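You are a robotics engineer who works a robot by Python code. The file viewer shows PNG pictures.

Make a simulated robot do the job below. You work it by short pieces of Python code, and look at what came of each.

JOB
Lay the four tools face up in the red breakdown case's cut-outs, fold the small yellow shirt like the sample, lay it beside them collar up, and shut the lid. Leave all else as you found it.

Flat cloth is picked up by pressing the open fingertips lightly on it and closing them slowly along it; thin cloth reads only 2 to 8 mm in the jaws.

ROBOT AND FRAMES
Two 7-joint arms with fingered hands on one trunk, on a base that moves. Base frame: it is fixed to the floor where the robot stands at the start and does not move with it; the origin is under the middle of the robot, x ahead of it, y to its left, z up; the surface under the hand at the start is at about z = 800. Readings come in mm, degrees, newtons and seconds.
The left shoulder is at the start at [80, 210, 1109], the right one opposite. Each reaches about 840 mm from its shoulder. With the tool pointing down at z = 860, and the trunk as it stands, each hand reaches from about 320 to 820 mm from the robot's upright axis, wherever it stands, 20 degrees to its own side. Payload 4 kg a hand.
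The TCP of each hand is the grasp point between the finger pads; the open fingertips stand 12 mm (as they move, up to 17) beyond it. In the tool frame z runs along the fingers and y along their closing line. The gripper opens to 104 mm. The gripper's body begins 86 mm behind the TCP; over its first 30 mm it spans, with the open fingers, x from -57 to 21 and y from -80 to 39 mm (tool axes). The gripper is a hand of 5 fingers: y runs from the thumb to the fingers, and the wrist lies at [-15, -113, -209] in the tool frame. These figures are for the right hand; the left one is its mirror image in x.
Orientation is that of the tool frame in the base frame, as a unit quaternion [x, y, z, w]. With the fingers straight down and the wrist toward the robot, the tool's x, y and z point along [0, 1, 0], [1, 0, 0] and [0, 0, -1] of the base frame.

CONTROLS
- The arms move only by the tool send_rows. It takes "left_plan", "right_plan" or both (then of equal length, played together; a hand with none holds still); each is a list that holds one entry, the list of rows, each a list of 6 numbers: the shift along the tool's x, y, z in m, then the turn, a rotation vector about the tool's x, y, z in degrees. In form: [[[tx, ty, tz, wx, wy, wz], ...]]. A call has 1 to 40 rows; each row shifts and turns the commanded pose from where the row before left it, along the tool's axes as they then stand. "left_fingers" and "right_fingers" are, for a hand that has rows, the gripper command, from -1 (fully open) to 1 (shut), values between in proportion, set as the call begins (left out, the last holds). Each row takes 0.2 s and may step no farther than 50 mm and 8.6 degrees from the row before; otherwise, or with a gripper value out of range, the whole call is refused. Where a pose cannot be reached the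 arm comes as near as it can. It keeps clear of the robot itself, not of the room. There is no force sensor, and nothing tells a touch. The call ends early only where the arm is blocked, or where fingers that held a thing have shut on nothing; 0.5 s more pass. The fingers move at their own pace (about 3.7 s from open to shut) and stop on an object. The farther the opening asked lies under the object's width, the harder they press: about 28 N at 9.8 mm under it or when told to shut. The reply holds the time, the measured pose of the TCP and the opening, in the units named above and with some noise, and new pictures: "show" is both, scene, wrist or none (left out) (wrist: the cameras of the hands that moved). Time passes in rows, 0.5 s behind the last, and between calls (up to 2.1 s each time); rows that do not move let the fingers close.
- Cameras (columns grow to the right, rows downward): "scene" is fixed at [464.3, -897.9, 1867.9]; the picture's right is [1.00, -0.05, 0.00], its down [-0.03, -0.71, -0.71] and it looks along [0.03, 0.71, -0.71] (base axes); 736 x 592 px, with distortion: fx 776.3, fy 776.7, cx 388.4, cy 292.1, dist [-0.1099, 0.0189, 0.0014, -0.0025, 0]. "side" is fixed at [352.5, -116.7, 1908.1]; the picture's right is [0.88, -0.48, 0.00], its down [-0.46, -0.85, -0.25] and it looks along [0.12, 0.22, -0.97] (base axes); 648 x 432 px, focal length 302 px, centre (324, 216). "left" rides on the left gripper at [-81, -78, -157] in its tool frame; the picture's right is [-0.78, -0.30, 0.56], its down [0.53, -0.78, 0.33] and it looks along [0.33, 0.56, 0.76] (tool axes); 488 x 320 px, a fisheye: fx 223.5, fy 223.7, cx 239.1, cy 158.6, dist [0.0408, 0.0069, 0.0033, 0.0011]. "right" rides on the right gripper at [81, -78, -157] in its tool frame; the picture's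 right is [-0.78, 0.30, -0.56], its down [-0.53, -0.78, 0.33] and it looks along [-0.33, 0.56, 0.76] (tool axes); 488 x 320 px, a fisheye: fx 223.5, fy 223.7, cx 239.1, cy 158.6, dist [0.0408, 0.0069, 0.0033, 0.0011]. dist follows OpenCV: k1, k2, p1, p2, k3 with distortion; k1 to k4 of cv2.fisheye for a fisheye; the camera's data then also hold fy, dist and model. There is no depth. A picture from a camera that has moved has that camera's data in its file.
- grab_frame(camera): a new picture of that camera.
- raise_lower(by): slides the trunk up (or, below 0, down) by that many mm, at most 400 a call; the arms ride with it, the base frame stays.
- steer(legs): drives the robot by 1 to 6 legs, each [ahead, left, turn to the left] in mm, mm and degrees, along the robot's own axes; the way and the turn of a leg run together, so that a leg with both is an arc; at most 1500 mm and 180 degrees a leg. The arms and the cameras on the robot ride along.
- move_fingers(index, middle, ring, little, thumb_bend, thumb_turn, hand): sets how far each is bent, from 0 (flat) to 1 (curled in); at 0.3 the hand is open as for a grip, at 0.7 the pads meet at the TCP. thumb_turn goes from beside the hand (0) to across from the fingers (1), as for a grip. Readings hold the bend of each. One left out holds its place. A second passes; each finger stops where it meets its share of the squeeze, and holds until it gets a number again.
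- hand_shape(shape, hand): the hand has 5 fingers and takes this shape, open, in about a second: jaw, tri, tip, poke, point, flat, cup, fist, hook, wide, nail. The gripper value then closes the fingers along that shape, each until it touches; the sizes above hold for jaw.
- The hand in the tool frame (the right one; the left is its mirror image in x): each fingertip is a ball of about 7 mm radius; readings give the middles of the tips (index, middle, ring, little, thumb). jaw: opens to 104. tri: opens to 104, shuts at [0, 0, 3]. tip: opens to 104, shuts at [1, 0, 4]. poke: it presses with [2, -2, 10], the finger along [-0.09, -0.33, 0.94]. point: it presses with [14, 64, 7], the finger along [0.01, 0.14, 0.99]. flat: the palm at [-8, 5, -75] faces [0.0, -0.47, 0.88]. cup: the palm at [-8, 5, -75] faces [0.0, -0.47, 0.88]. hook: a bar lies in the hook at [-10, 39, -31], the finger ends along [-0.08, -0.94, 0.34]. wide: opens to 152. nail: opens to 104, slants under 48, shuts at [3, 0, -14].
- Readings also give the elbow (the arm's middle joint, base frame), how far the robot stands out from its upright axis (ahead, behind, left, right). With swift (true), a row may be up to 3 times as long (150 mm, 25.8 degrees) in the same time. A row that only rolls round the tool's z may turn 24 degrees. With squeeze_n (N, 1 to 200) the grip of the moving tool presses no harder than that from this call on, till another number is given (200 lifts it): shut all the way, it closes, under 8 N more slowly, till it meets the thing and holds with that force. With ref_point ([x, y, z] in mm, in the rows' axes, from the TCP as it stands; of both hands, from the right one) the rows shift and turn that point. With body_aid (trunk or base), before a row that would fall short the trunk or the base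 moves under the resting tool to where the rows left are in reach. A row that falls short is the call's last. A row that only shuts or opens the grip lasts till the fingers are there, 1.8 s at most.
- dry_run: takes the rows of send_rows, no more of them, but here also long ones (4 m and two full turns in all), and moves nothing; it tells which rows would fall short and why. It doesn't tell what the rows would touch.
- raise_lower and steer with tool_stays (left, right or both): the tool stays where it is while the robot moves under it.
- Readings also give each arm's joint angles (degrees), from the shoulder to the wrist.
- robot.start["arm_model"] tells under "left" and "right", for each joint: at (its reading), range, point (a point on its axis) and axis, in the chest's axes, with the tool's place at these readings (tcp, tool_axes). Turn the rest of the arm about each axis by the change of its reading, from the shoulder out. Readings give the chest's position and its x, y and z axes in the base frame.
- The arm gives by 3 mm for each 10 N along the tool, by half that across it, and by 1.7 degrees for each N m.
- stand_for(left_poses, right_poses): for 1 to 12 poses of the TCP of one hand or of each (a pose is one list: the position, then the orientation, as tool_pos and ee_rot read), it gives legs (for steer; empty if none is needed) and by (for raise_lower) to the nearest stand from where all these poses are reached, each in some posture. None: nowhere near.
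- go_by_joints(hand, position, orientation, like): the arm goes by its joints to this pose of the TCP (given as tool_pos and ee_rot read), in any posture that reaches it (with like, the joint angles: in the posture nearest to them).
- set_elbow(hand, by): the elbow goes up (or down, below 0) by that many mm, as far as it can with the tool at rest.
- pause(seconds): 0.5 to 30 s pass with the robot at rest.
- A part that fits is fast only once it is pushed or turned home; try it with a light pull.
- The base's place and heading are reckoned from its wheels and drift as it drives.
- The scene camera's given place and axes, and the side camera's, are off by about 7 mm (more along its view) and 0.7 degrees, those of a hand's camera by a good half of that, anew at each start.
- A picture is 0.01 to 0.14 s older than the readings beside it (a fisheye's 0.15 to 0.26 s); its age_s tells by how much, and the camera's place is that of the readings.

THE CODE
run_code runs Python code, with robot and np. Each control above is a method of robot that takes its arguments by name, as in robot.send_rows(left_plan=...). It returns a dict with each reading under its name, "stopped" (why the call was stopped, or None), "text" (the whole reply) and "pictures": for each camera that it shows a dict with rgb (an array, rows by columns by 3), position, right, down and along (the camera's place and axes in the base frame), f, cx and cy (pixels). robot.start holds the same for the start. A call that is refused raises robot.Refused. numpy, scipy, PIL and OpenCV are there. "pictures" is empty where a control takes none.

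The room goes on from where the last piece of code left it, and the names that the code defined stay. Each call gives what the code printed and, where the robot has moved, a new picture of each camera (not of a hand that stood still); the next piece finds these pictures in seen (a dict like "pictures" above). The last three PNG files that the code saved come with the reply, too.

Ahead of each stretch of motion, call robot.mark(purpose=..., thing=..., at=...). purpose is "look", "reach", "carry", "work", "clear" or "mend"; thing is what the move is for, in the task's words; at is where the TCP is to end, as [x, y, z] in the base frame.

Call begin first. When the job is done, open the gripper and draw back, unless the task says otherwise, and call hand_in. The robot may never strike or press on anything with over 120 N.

Request:
begin()

```text
The code runs in /workdir/runs/start0.
time_s: 0.0
left_tool_pos: [364.0, 317.6, 999.9]
left_ee_rot: [0.71, 0.705, -0.003, -0.002]
left_gripper_width: 103.8
left_shape: jaw
left_bend: [0.3, 0.3, 0.3, 0.3, 0.3, 0.97]
left_fingertips: [[-5.7, 58.0, 3.7], [11.3, 59.4, 3.6], [28.4, 60.0, -0.2], [42.8, 57.3, -18.8], [0.3, -59.2, 2.4]]
left_joint angles: [-103.1, -66.6, 138.5, 126.9, 72.8, -111.4, 27.0]
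left_elbow: [128.0, 475.0, 977.0]
right_tool_pos: [466.2, -46.6, 974.4]
right_ee_rot: [0.707, 0.707, -0.001, 0.0]
right_gripper_width: 103.8
right_shape: jaw
right_bend: [0.3, 0.3, 0.3, 0.3, 0.3, 0.97]
right_fingertips: [[5.7, 58.1, 3.4], [-11.2, 59.0, 4.5], [-28.1, 58.8, 0.1], [-41.9, 57.1, -18.4], [0.3, -58.5, 2.4]]
right_joint angles: [-69.9, 67.5, 52.3, 108.8, -60.7, -96.7, -19.3]
right_elbow: [159.0, 51.0, 983.0]
trunk travel left (down, up): [-484.0, 356.0]
robot x, y, heading: [-0.8, 3.3, 0.0]
stands out: [540.0, 270.0, 550.0, 290.0]
chest position: [2.1, 1.8, 1109.4]
chest axes: [[1.0, 0.0, -0.0019], [0.0, 1.0, -0.0016], [0.0019, 0.0016, 1.0]]
at 0 s; pictures: scene, right, left, side
```

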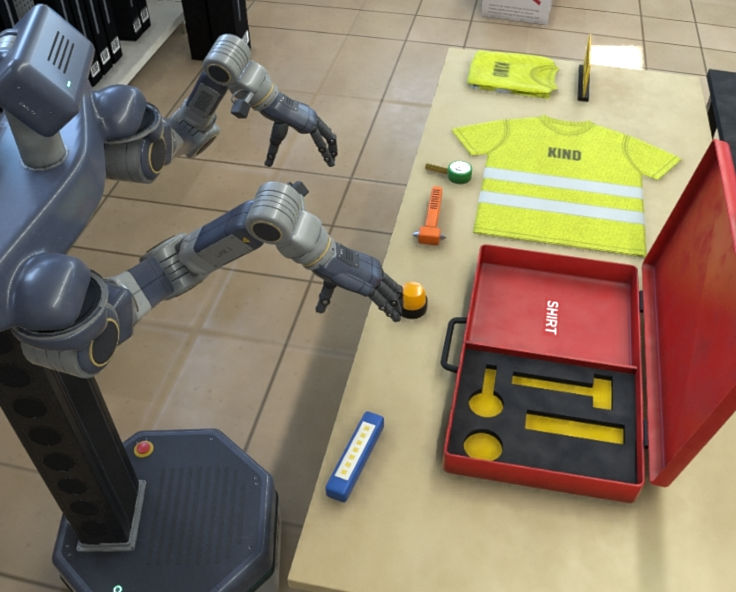

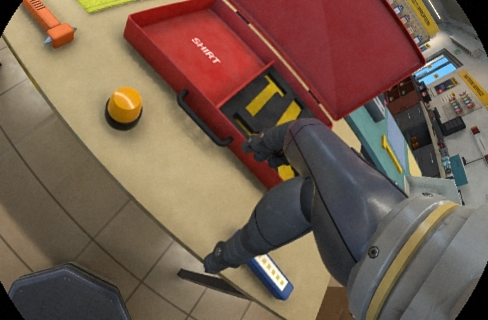

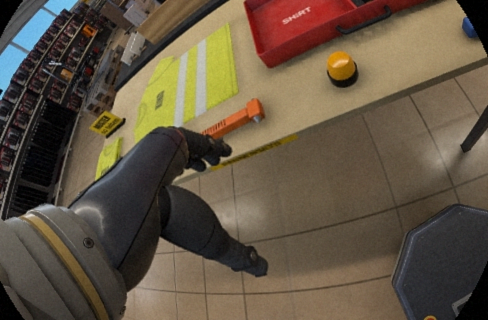

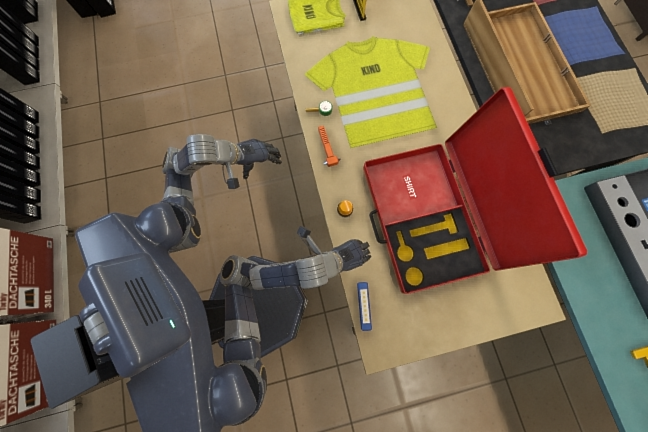

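```python
import cv2, pprint
from PIL import Image
S=robot.start
print(S.keys())
for k,v in S['pictures'].items():
    print(k,{a:(b if a!='rgb' else b.shape) for a,b in v.items()})
pprint.pprint(S['arm_model'])
print(S['text'])
def up(img,box,s,name):
    x0,y0,x1,y1=box
    c=cv2.resize(img[y0:y1,x0:x1],None,fx=s,fy=s,interpolation=cv2.INTER_CUBIC)
    Image.fromarray(c).save(name)
sc=S['pictures']['scene']['rgb']
up(sc,(420,20,736,270),4,'a.png')
up(sc,(400,230,736,520),4,'b.png')
up(S['pictures']['side']['rgb'],(270,0,600,380),3,'c.png')
```

```text
dict_keys(['stopped', 'text', 'time_s', 'left_tool_pos', 'left_ee_rot', 'left_gripper_width', 'left_shape', 'left_bend', 'left_fingertips', 'left_joint angles', 'left_elbow', 'right_tool_pos', 'right_ee_rot', 'right_gripper_width', 'right_shape', 'right_bend', 'right_fingertips', 'right_joint angles', 'right_elbow', 'trunk travel left (down, up)', 'robot x, y, heading', 'stands out', 'chest position', 'chest axes', 'pictures', 'arm_model'])
scene {'position': array([ 464.3, -897.9, 1867.9]), 'right': array([ 0.9989, -0.0473,  0.    ]), 'down': array([-0.0334, -0.7064, -0.707 ]), 'along': array([ 0.0334,  0.7062, -0.7072]), 'f': 776.3, 'cx': 388.4, 'cy': 292.1, 'fy': 776.7, 'dist': array([-0.1099,  0.0189,  0.0014, -0.0025,  0.    ]), 'model': 'radial', 'age_s': 0.105, 'rgb': (592, 736, 3)}
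right {'position': array([ 388.2,   34.9, 1131. ]), 'right': array([ 0.2951, -0.7753,  0.5584]), 'down': array([-0.7775, -0.5346, -0.3312]), 'along': array([ 0.5553, -0.3364, -0.7606]), 'f': 223.5, 'cx': 239.1, 'cy': 158.6, 'fy': 223.7, 'dist': array([0.0408, 0.0069, 0.0033, 0.0011]), 'model': 'fisheye', 'age_s': 0.213, 'rgb': (320, 488, 3)}
left {'position': array([ 287.4,  237.5, 1157.2]), 'right': array([-0.3059, -0.7756, -0.5522]), 'down': array([-0.775 ,  0.5398, -0.3289]), 'along': array([ 0.5532,  0.3272, -0.7661]), 'f': 223.5, 'cx': 239.1, 'cy': 158.6, 'fy': 223.7, 'dist': array([0.0408, 0.0069, 0.0033, 0.0011]), 'model': 'fisheye', 'age_s': 0.196, 'rgb': (320, 488, 3)}
side {'position': array([ 352.5, -116.7, 1908.1]), 'right': array([ 0.877 , -0.4805,  0.    ]), 'down': array([-0.4648, -0.8483, -0.2536]), 'along': array([ 0.1219,  0.2224, -0.9673]), 'f': 302.1, 'cx': 324.0, 'cy': 216.0, 'age_s': 0.069, 'rgb': (432, 648, 3)}
{'left': {'at': [-103.14, -66.61, 138.48, 126.86, 72.8, -111.36, 26.99],
          'axis': [[-0.0019, -0.0016, 1.0],
                   [-0.9738, 0.2273, -0.0014],
                   [-0.2093, -0.8945, 0.3951],
                   [0.6704, -0.4254, -0.6079],
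                   [-0.444, 0.4264, -0.788],
                   [-0.3696, -0.8884, -0.2725],
                   [-0.5985, 0.0033, 0.8011]],
          'point': [[77.8, 208.1, 70.6],
                    [77.9, 208.2, 0.6],
                    [96.8, 288.7, -35.0],
                    [126.5, 473.8, -131.7],
                    [157.2, 416.9, -58.0],
                    [247.8, 329.9, 102.8],
                    [289.7, 329.6, 46.7]],
          'range': [[-107.0, 107.0],
                    [-66.0, 124.0],
                    [-147.0, 147.0],
                    [2.0, 147.0],
                    [-164.0, 164.0],
                    [-115.0, 115.0],
                    [-172.0, 172.0]],
          'slides': [False, False, False, False, False, False, False],
          'tcp': [360.3, 314.3, -106.9],
          'tool_axes': [[0.0068, 1.0, 0.001],
                        [1.0, -0.0068, -0.0041],
                        [-0.0041, 0.001, -1.0]]},
 'right': {'at': [-69.9, 67.48, 52.29, 108.77, -60.75, -96.73, -19.27],
           'axis': [[0.0019, 0.0016, -1.0],
                    [0.9391, -0.3437, 0.0012],
                    [0.3182, 0.8681, -0.3809],
                    [0.4716, -0.4935, -0.7308],
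                    [0.6763, -0.3294, 0.6589],
                    [-0.2632, -0.9435, -0.2015],
                    [0.604, 0.0017, -0.797]],
           'point': [[77.8, -211.9, 69.9],
                     [77.9, -211.8, -0.1],
                     [106.6, -133.7, -34.4],
                     [157.0, 49.7, -125.7],
                     [210.6, 2.0, -58.9],
                     [348.5, -65.2, 75.5],
                     [390.8, -65.1, 19.7]],
           'range': [[-107.0, 107.0],
                     [-66.0, 124.0],
                     [-147.0, 147.0],
                     [2.0, 147.0],
                     [-164.0, 164.0],
                     [-115.0, 115.0],
                     [-172.0, 172.0]],
           'slides': [False, False, False, False, False, False, False],
           'tcp': [462.6, -49.8, -133.4],
           'tool_axes': [[0.0002, 1.0, 0.0023],
                         [1.0, -0.0002, 0.0027],
                         [0.0027, 0.0023, -1.0]]}}
time_s: 0.0
left_tool_pos: [364.0, 317.6, 999.9]
left_ee_rot: [0.71, 0.705, -0.003, -0.002]
left_gripper_width: 103.8
left_shape: jaw
left_bend: [0.3, 0.3, 0.3, 0.3, 0.3, 0.97]
left_fingertips: [[-5.7, 58.0, 3.7], [11.3, 59.4, 3.6], [28.4, 60.0, -0.2], [42.8, 57.3, -18.8], [0.3, -59.2, 2.4]]
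left_joint angles: [-103.1, -66.6, 138.5, 126.9, 72.8, -111.4, 27.0]
left_elbow: [128.0, 475.0, 977.0]
right_tool_pos: [466.2, -46.6, 974.4]
right_ee_rot: [0.707, 0.707, -0.001, 0.0]
right_gripper_width: 103.8
right_shape: jaw
right_bend: [0.3, 0.3, 0.3, 0.3, 0.3, 0.97]
right_fingertips: [[5.7, 58.1, 3.4], [-11.2, 59.0, 4.5], [-28.1, 58.8, 0.1], [-41.9, 57.1, -18.4], [0.3, -58.5, 2.4]]
right_joint angles: [-69.9, 67.5, 52.3, 108.8, -60.7, -96.7, -19.3]
right_elbow: [159.0, 51.0, 983.0]
trunk travel left (down, up): [-484.0, 356.0]
robot x, y, heading: [-0.8, 3.3, 0.0]
stands out: [540.0, 270.0, 550.0, 290.0]
chest position: [2.1, 1.8, 1109.4]
chest axes: [[1.0, 0.0, -0.0019], [0.0, 1.0, -0.0016], [0.0019, 0.0016, 1.0]]
at 0 s; pictures: a.png, b.png, c.png
```

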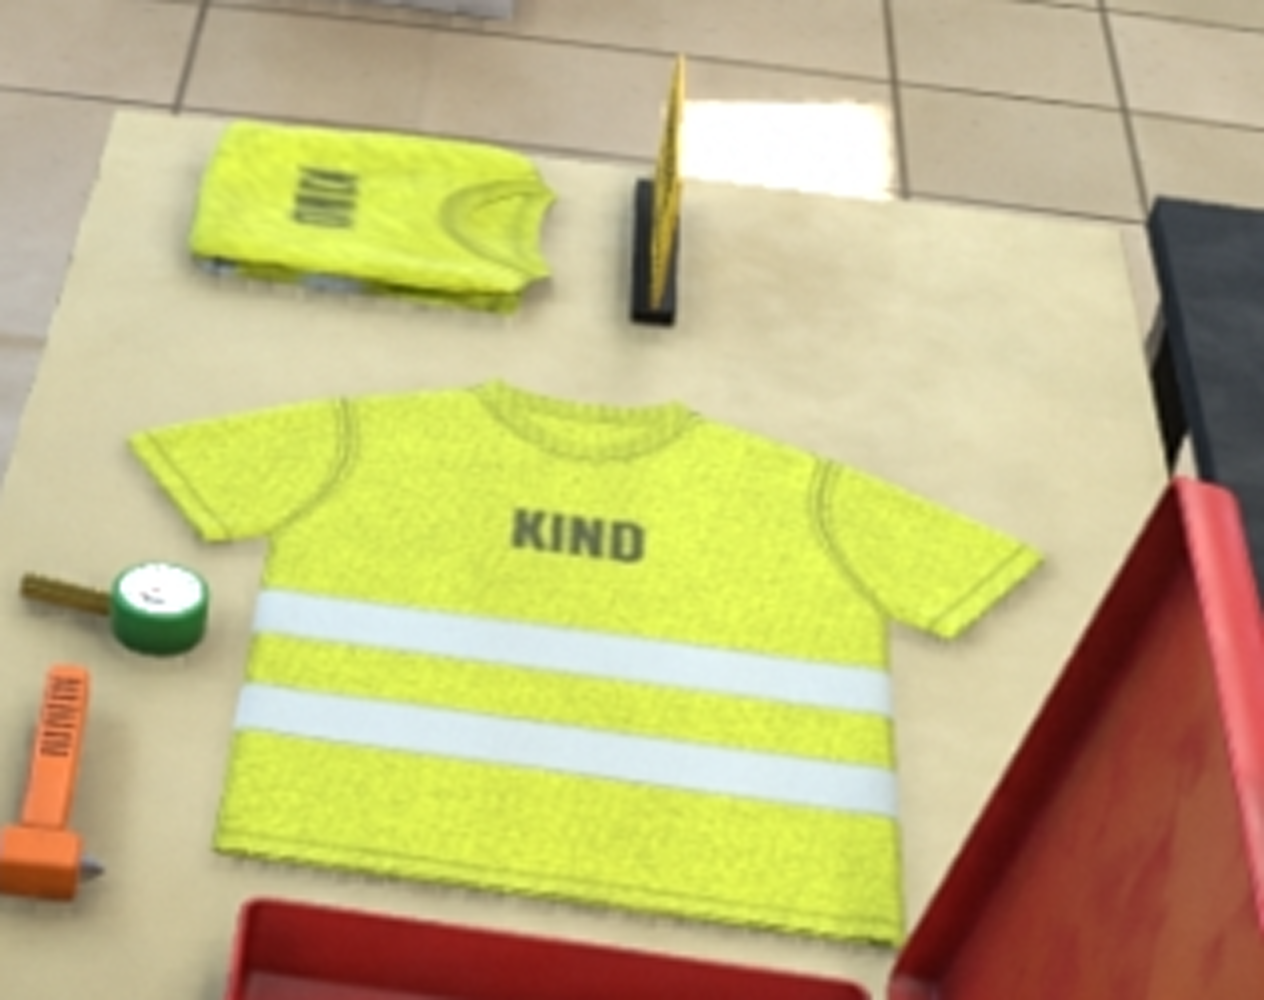

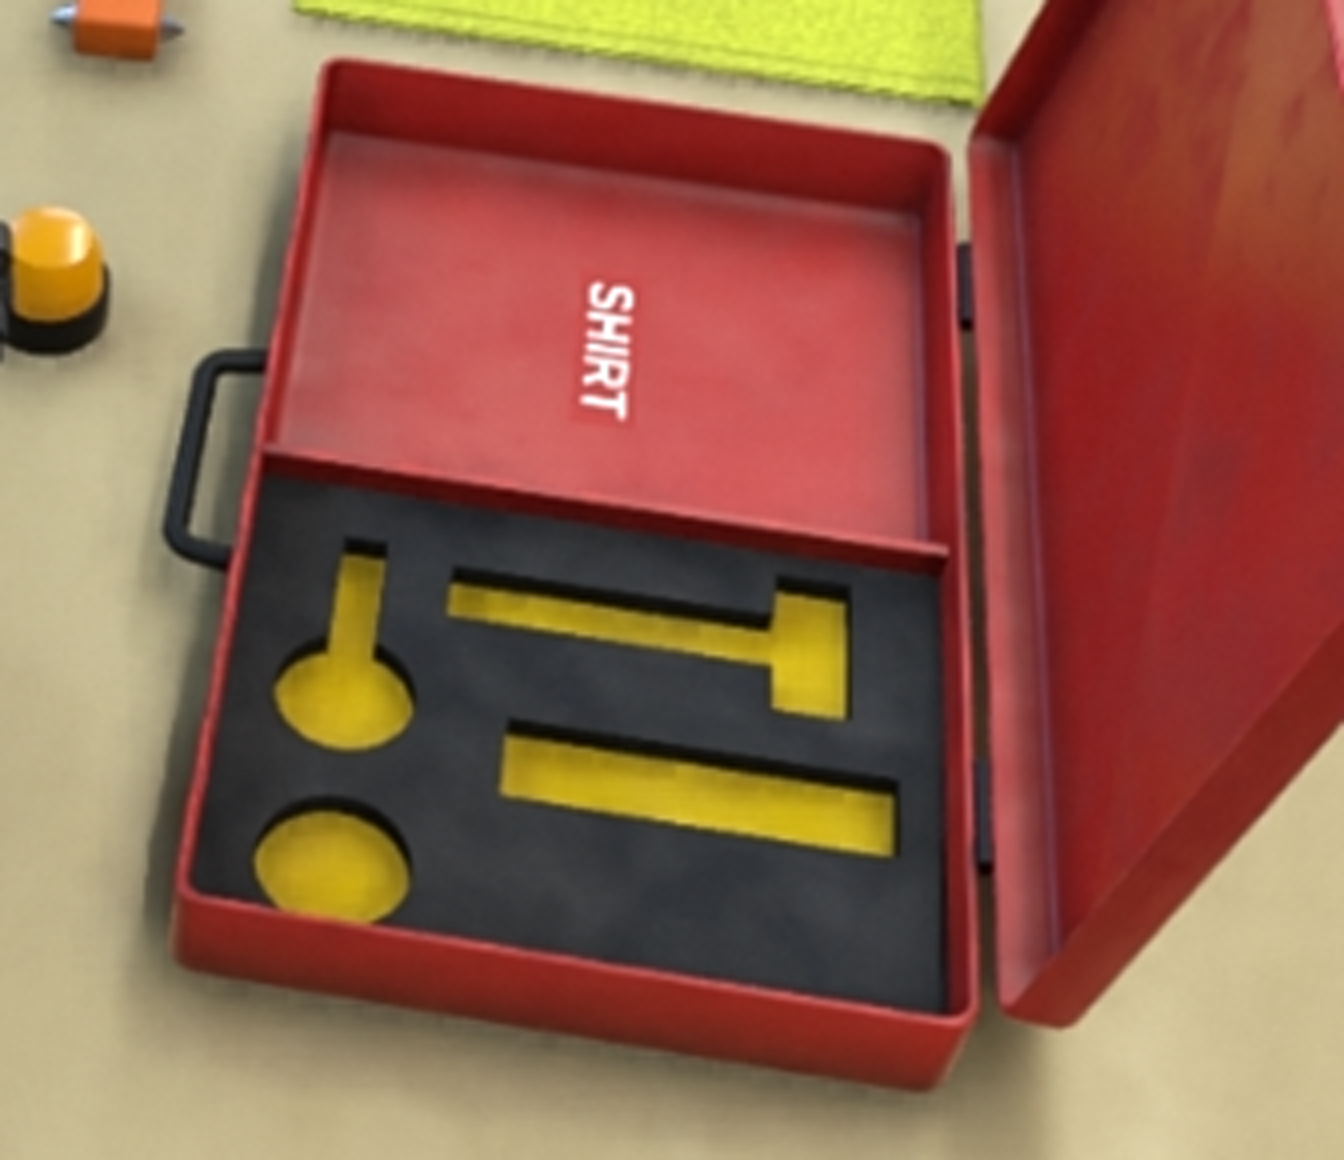

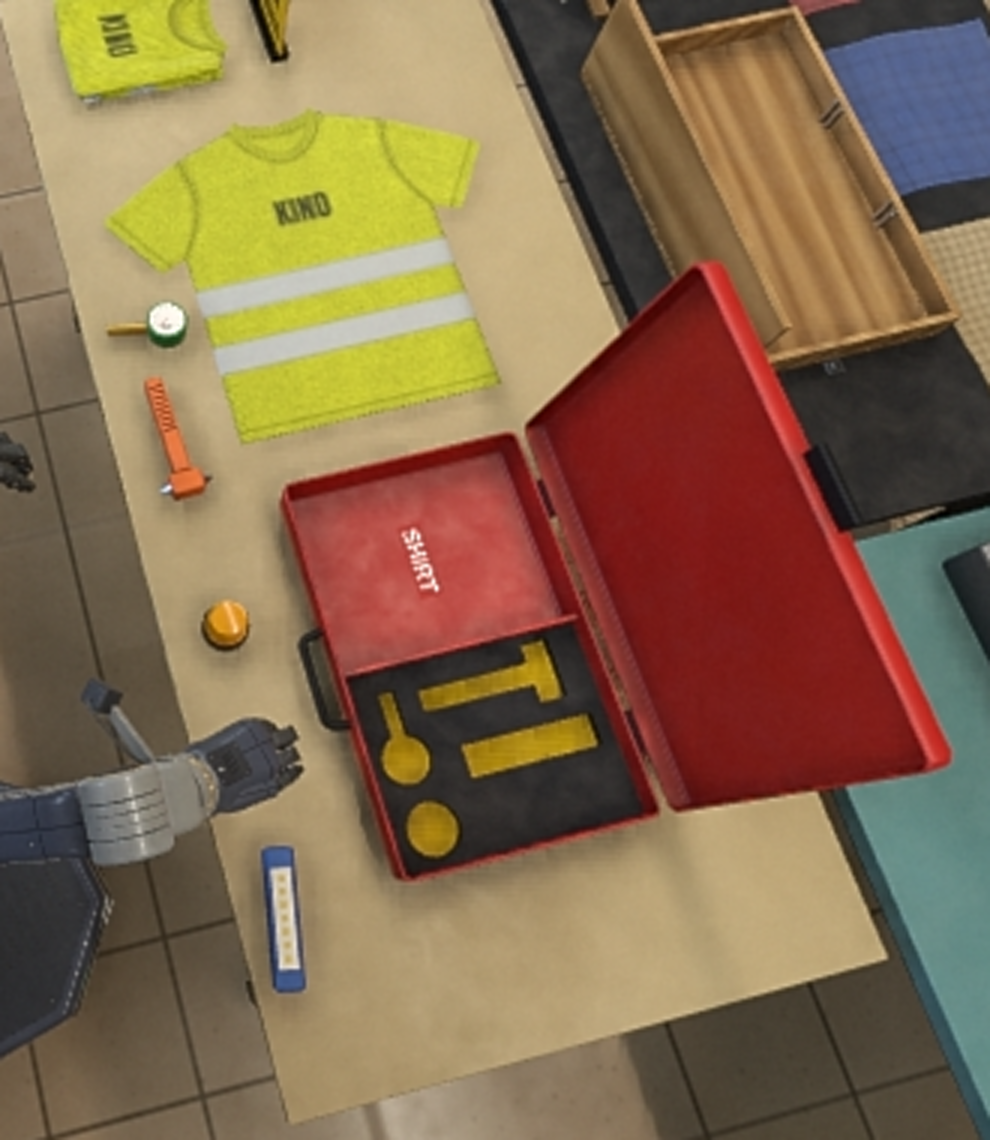

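```python
from scipy.spatial.transform import Rotation as Rot, Slerp
from scipy.optimize import least_squares
def camR(c): return np.array([c['right'],c['down'],c['along']],float)
def proj(c,P):
    P=np.asarray(P,float); sh=P.shape[:-1]
    q=(P.reshape(-1,3)-np.array(c['position']))@camR(c).T
    fx=c['f']; fy=c.get('fy',fx); m=c.get('model')
    if m=='fisheye':
        r=np.hypot(q[:,0],q[:,1])+1e-9; th=np.arctan2(r,q[:,2]); k=c['dist']
        td=th*(1+k[0]*th**2+k[1]*th**4+k[2]*th**6+k[3]*th**8)
        x=q[:,0]/r*td; y=q[:,1]/r*td
    else:
        x=q[:,0]/q[:,2]; y=q[:,1]/q[:,2]
        if m=='radial':
            k1,k2,p1,p2,k3=c['dist']; r2=x*x+y*y; s=1+k1*r2+k2*r2**2+k3*r2**3
            x,y=x*s+2*p1*x*y+p2*(r2+2*x*x), y*s+p1*(r2+2*y*y)+2*p2*x*y
    return np.stack([fx*x+c['cx'],fy*y+c['cy']],-1).reshape(*sh,2)
def ray(c,uv):
    u,v=uv; fx=c['f']; fy=c.get('fy',fx); m=c.get('model')
    xd=(u-c['cx'])/fx; yd=(v-c['cy'])/fy
    if m=='fisheye':
        td=np.hypot(xd,yd)+1e-12; k=c['dist']; th=td
        for i in range(30): th=td/(1+k[0]*th**2+k[1]*th**4+k[2]*th**6+k[3]*th**8)
        d=np.array([np.sin(th)*xd/td,np.sin(th)*yd/td,np.cos(th)])
    else:
        x,y=xd,yd
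        if m=='radial':
            k1,k2,p1,p2,k3=c['dist']
            for i in range(30):
                r2=x*x+y*y; s=1+k1*r2+k2*r2**2+k3*r2**3
                x,y=(xd-2*p1*x*y-p2*(r2+2*x*x))/s,(yd-p1*(r2+2*y*y)-2*p2*x*y)/s
        d=np.array([x,y,1.])
    d=camR(c).T@d
    return d/np.linalg.norm(d)
def hit(c,uv,z):
    d=ray(c,uv); p=np.array(c['position'],float); return p+d*(z-p[2])/d[2]
def tri(obs):
    A=np.zeros((3,3)); b=np.zeros(3)
    for c,uv in obs:
        d=ray(c,uv); M=np.eye(3)-np.outer(d,d); A+=M; b+=M@np.array(c['position'])
    P=np.linalg.solve(A,b)
    e=[float(np.linalg.norm(np.cross(P-np.array(c['position']),ray(c,uv)))) for c,uv in obs]
    return P,np.round(e,1)
def grab(cam,n=1):
    ims=[]
    for i in range(n):
        r=robot.grab_frame(camera=cam); p=r['pictures'][cam]; ims.append(p['rgb'].astype(np.float32))
    p=dict(p); p['rgb']=np.clip(np.mean(ims,0)+.5,0,255).astype(np.uint8); return p
def ortho(c,xr,yr,z,s=2,grid=50,name=None):
    # picture: up = +x, left = +y
    xs=np.arange(xr[1],xr[0],-1/s); ys=np.arange(yr[1],yr[0],-1/s)
    X,Y=np.meshgrid(xs,ys,indexing='ij')
    uv=proj(c,np.stack([X,Y,np.full_like(X,z)],-1)).astype(np.float32)
    im=cv2.remap(c['rgb'],uv[...,0],uv[...,1],cv2.INTER_CUBIC)
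    if grid:
        o=im.copy()
        for x in range(int(np.ceil(xr[0]/grid)*grid),int(xr[1])+1,grid):
            r=int(round((xr[1]-x)*s)); cv2.line(o,(0,r),(im.shape[1],r),(0,255,255),1)
        for y in range(int(np.ceil(yr[0]/grid)*grid),int(yr[1])+1,grid):
            r=int(round((yr[1]-y)*s)); cv2.line(o,(r,0),(r,im.shape[0]),(0,255,255),1)
        im=cv2.addWeighted(im,.7,o,.3,0)
        for x in range(int(np.ceil(xr[0]/grid)*grid),int(xr[1])+1,grid):
            cv2.putText(im,str(x),(2,int((xr[1]-x)*s)-2),0,.4,(255,0,255),1)
        for y in range(int(np.ceil(yr[0]/grid)*grid),int(yr[1])+1,grid):
            cv2.putText(im,str(y),(int((yr[1]-y)*s)+2,12),0,.4,(255,0,255),1)
    if name: Image.fromarray(im).save(name)
    return im
r=robot.grab_frame(camera='scene'); print(r.keys(), r.get('time_s'))
C0={k:grab(k,6) for k in ['scene','side','left','right']}
r=robot.grab_frame(camera='scene'); print(r.get('time_s'))
ortho(C0['scene'],(300,1150),(-500,1000),800,1,100,'a.png')
ortho(C0['side'],(300,1150),(-500,1000),800,1,100,'b.png')
a=ortho(C0['left'],(300,1150),(-500,1000),800,.7,100);b=ortho(C0['right'],(300,1150),(-500,1000),800,.7,100)
Image.fromarray(np.vstack([a,b])).save('c.png')
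```

```text
dict_keys(['stopped', 'text', 'taken', 'pictures']) None
None
at 0 s; pictures: a.png, b.png, c.png
```

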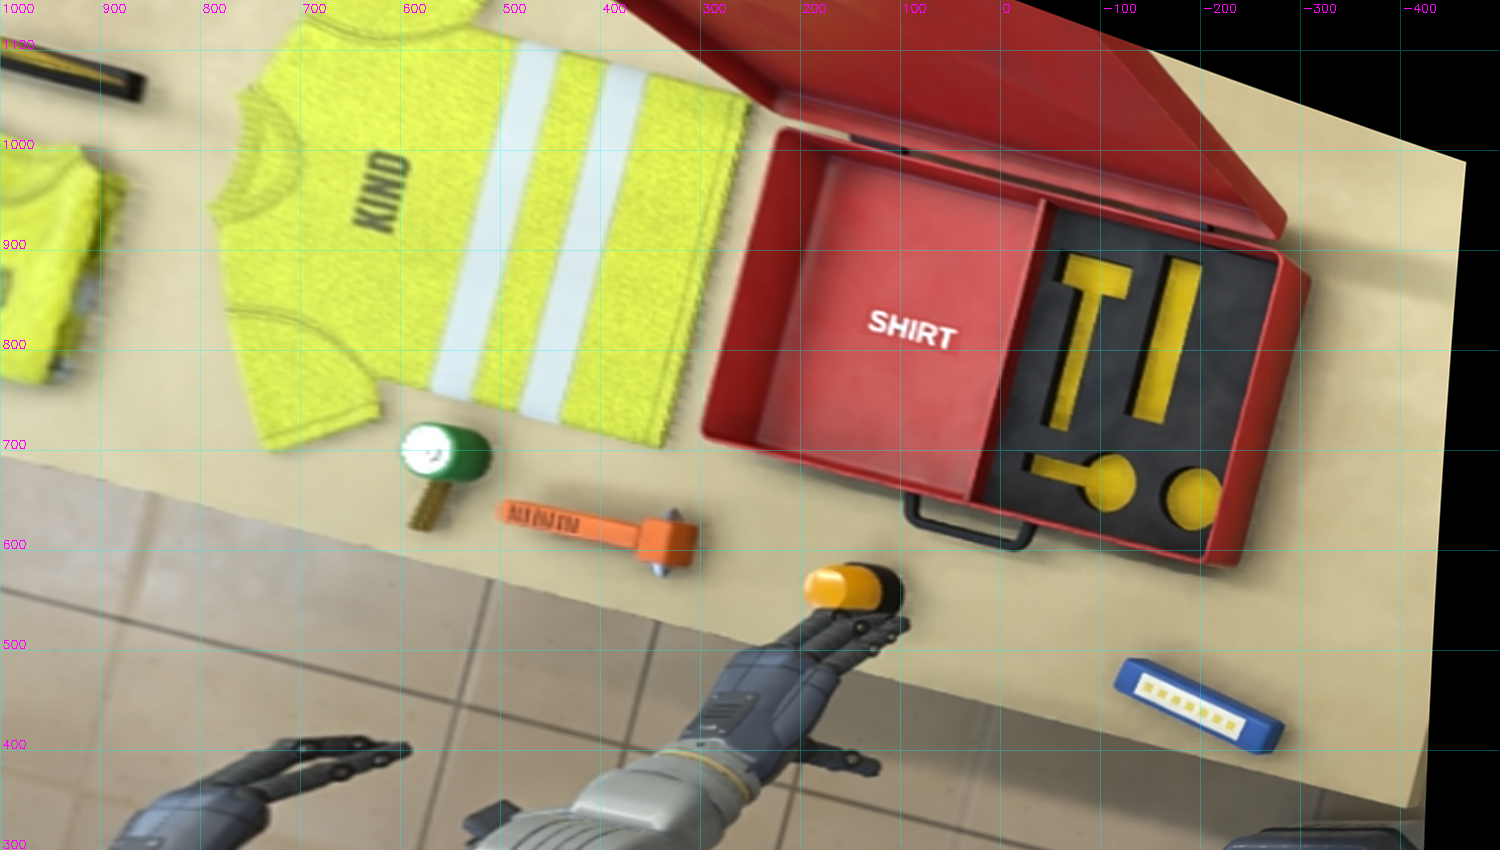

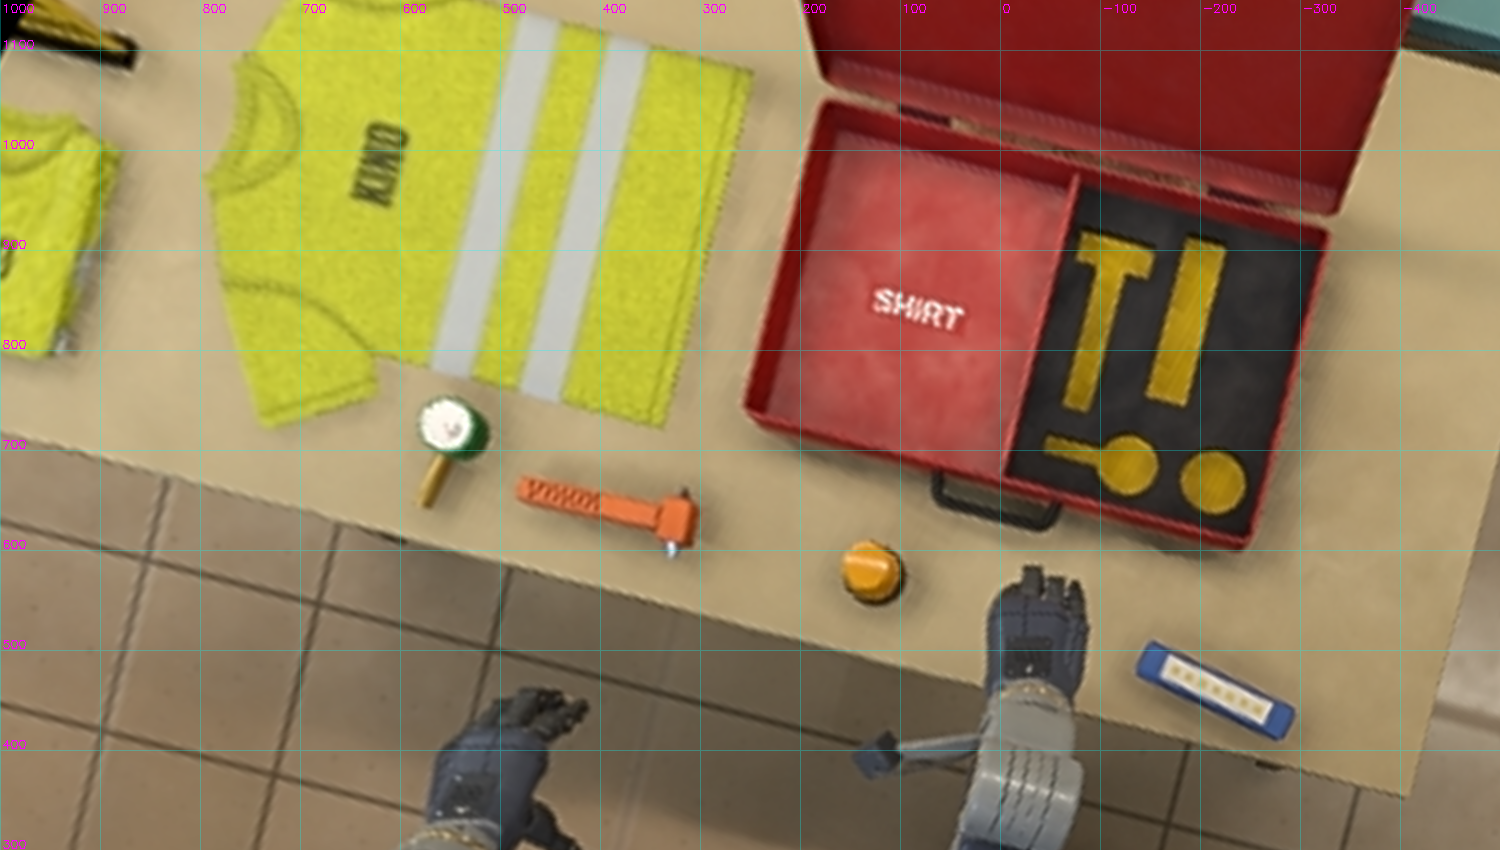

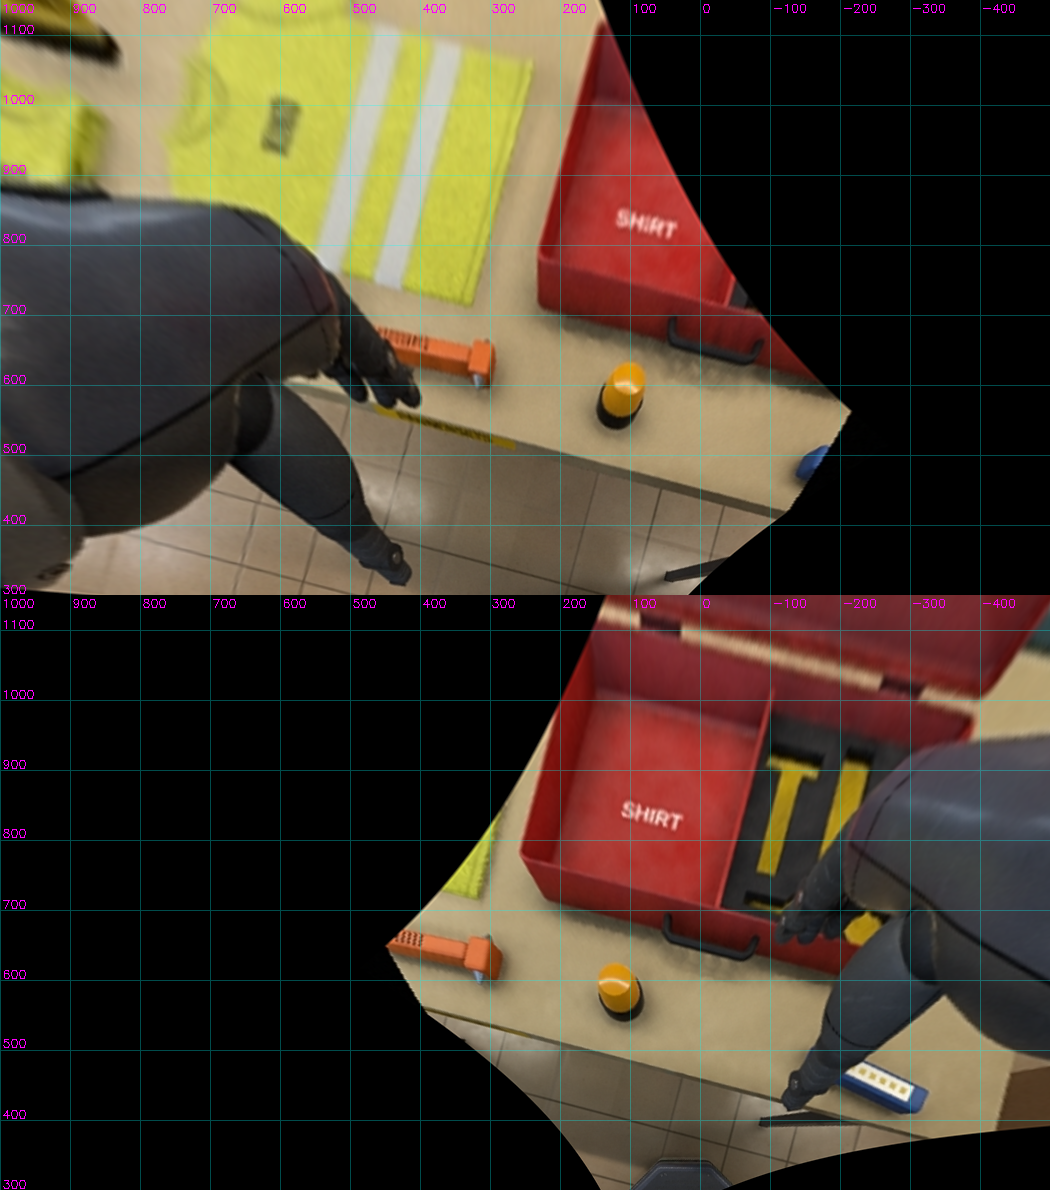

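```python
def pose(r,h): return np.array(r[h+'_tool_pos'],float),Rot.from_quat(r[h+'_ee_rot'])
def tips(r,h):
    p,R=pose(r,h); return p+R.apply(np.array(r[h+'_fingertips']))
def zoom(c,box,s,pts=None,name=None,tick=10,gamma=1.0,lines=None):
    x0,y0,x1,y1=box
    M=np.array([[s,0,-(x0)*s],[0,s,-(y0)*s]],float)   # out = s*(u-x0)
    im=cv2.warpAffine(c['rgb'],M,(int((x1-x0)*s),int((y1-y0)*s)),flags=cv2.INTER_CUBIC)
    if gamma!=1: im=(255*(im/255.)**gamma).astype(np.uint8)
    if tick:
        for x in range(int(np.ceil(x0/tick)*tick),x1,tick):
            X=int((x-x0)*s); cv2.line(im,(X,0),(X,6),(0,255,255),1); cv2.putText(im,str(x),(X-10,18),0,.35,(0,255,255),1)
        for y in range(int(np.ceil(y0/tick)*tick),y1,tick):
            Y=int((y-y0)*s); cv2.line(im,(0,Y),(6,Y),(0,255,255),1); cv2.putText(im,str(y),(8,Y+4),0,.35,(0,255,255),1)
    if pts is not None:
        for u,v in np.array(pts).reshape(-1,2):
            cv2.drawMarker(im,(int(round((u-x0)*s)),int(round((v-y0)*s))),(255,0,255),cv2.MARKER_CROSS,9,1)
    if lines is not None:
        for L in lines:
            q=((np.array(L)-[x0,y0])*s*16).astype(np.int32)
            cv2.polylines(im,[q],False,(0,255,255),1,cv2.LINE_AA,4)
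    if name: Image.fromarray(im).save(name)
    return im
def hcat(ims,name=None):
    H=max(i.shape[0] for i in ims)
    o=np.hstack([np.pad(i,((0,H-i.shape[0]),(0,4),(0,0))) for i in ims])
    if name: Image.fromarray(o).save(name)
    return o
def vcat(ims,name=None):
    W=max(i.shape[1] for i in ims)
    o=np.vstack([np.pad(i,((0,4),(0,W-i.shape[1]),(0,0))) for i in ims])
    if name: Image.fromarray(o).save(name)
    return o
T=np.vstack([tips(S,'left'),tips(S,'right')])
hcat([zoom(C0['scene'],(255,110,345,180),7,proj(C0['scene'],T),gamma=.7),zoom(C0['scene'],(305,265,415,335),7,proj(C0['scene'],T),gamma=.7)],'a.png')
hcat([zoom(C0['side'],(220,125,300,195),8,proj(C0['side'],T),gamma=.7),zoom(C0['side'],(290,215,380,285),8,proj(C0['side'],T),gamma=.7)],'b.png')
hcat([zoom(C0['left'],(170,110,290,290),4,proj(C0['left'],T[:5]),gamma=.7),zoom(C0['right'],(190,110,310,290),4,proj(C0['right'],T[5:]),gamma=.7),zoom(C0['left'],(75,100,145,180),7)],'c.png')
```

```text
at 0 s; pictures: a.png, b.png, c.png
```

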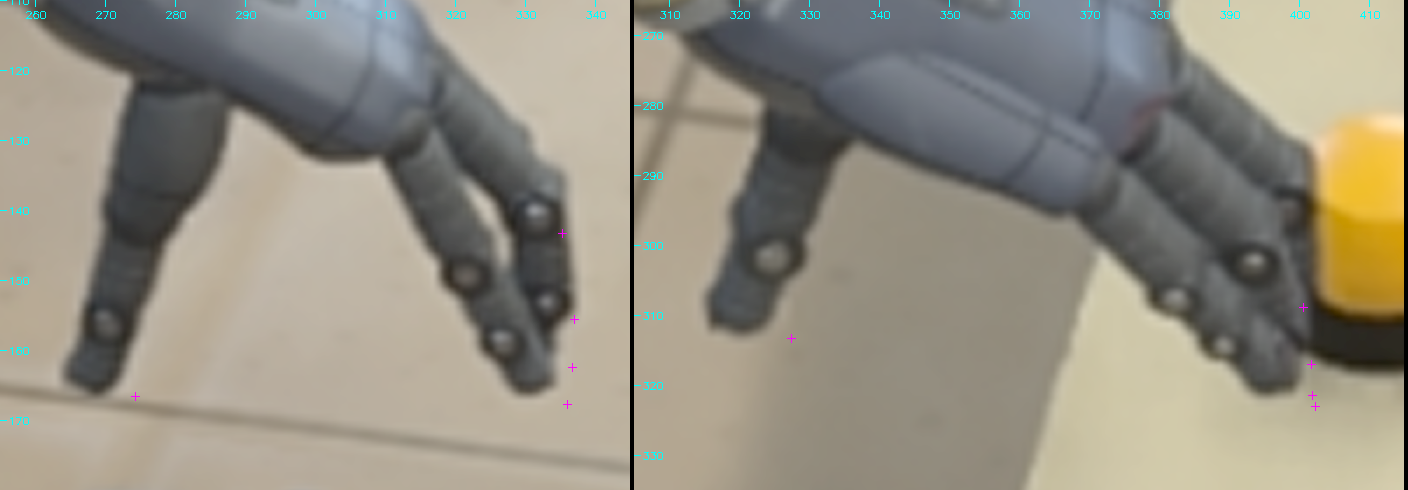

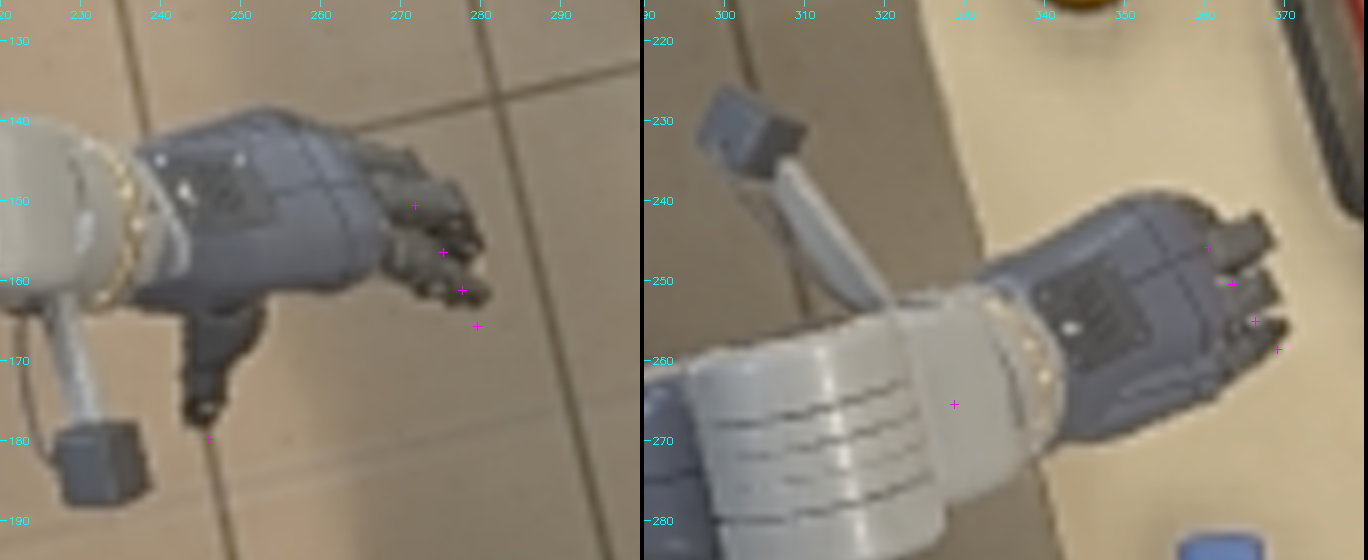

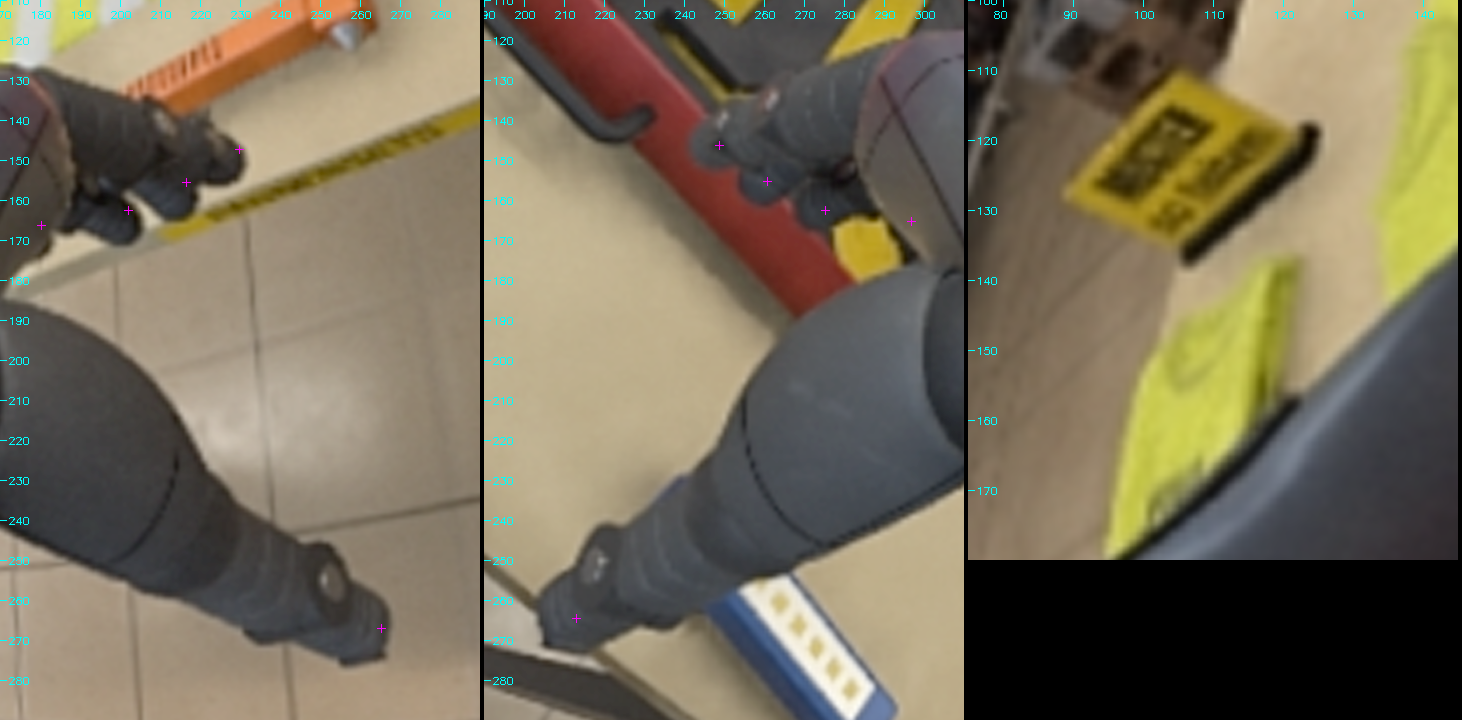

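```python
def patch(c,P,half,s=1.5):
    xs=P[0]+np.arange(half,-half-1e-6,-1/s); ys=P[1]+np.arange(half,-half-1e-6,-1/s)
    X,Y=np.meshgrid(xs,ys,indexing='ij')
    uv=proj(c,np.stack([X,Y,np.full_like(X,P[2])],-1)).astype(np.float32)
    return cv2.remap(c['rgb'],uv[...,0],uv[...,1],cv2.INTER_CUBIC)
def match(cref,P,c,half=30,srch=35,s=1.5,off=(0,0),ch=None):
    a=patch(cref,P,half,s).astype(np.float32); Q=np.array(P,float)+[off[0],off[1],0]
    b=patch(c,Q,half+srch,s).astype(np.float32)
    if ch is not None: a=a[...,ch].copy(); b=b[...,ch].copy()
    a=cv2.GaussianBlur(a,(0,0),1.5*s); b=cv2.GaussianBlur(b,(0,0),1.5*s)
    m=cv2.matchTemplate(b,a,cv2.TM_CCOEFF_NORMED); i,j=np.unravel_index(m.argmax(),m.shape)
    di=dj=0
    if 0<i<m.shape[0]-1: di=.5*(m[i-1,j]-m[i+1,j])/(m[i-1,j]-2*m[i,j]+m[i+1,j])
    if 0<j<m.shape[1]-1: dj=.5*(m[i,j-1]-m[i,j+1])/(m[i,j-1]-2*m[i,j]+m[i,j+1])
    Q=Q+[srch-(i+di)/s,srch-(j+dj)/s,0]
    return Q,float(m.max())
feats={'SHIRT':((822,88,800),45,['side','left','right']),
'KIND':((958,618,800),45,['side','left']),
'hemN':((703,338,800),25,['side','left','right']),
'st2N':((733,460,800),28,['side','left']),
'st2F':((1085,372,800),28,['side','left']),
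'st1F':((1105,462,800),28,['side','left']),
'slN':((700,733,800),25,['side']),
'slN2':((735,622,800),20,['side']),
'colN':((940,788,800),28,['side']),
'slF':((1265,590,800),35,['side']),
}
OBS=[]
for n,(P,h,cs) in feats.items():
    OBS.append((n,'scene',C0['scene'],proj(C0['scene'],np.array(P,float)),.5))
    for k in cs:
        Q,m=match(C0['scene'],P,C0[k],h)
        print(n,k,np.round(Q-P,1),round(m,2))
        if m>.7: OBS.append((n,k,C0[k],proj(C0[k],Q),.5))
ortho(C0['scene'],(650,1400),(200,1200),800,1.3,50,'a.png')
ortho(C0['side'],(650,1400),(200,1200),800,1.3,50,'b.png')
a=ortho(C0['scene'],(-300,1000),(-200,1700),0,.5,200);b=ortho(C0['side'],(-300,1000),(-200,1700),0,.5,200);vcat([a,b],'c.png')
```

```text
SHIRT side [20.6 -5.6  0. ] 0.95
SHIRT left [ 10.1 -11.    0. ] 0.92
SHIRT right [ 14.6 -18.9   0. ] 0.95
KIND side [27.5  1.6  0. ] 0.98
KIND left [ 11.6 -19.1   0. ] 0.93
hemN side [20.5  0.5  0. ] 0.84
hemN left [  9.  -10.9   0. ] 0.88
hemN right [ 13.2 -20.8   0. ] 0.97
st2N side [20.8 -1.   0. ] 0.99
st2N left [ 10.5 -14.4   0. ] 0.98
st2F side [27.9 -1.9  0. ] 0.98
st2F left [ 11.5 -15.5   0. ] 0.85
st1F side [29.2 -0.2  0. ] 0.99
st1F left [  9.7 -16.3   0. ] 0.91
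slN side [24.   2.5  0. ] 0.98
slN2 side [22.2  7.3  0. ] 0.83
colN side [28.2  5.1  0. ] 0.99
slF side [-35.   19.9   0. ] 0.23
at 0 s; pictures: a.png, b.png, c.png
```

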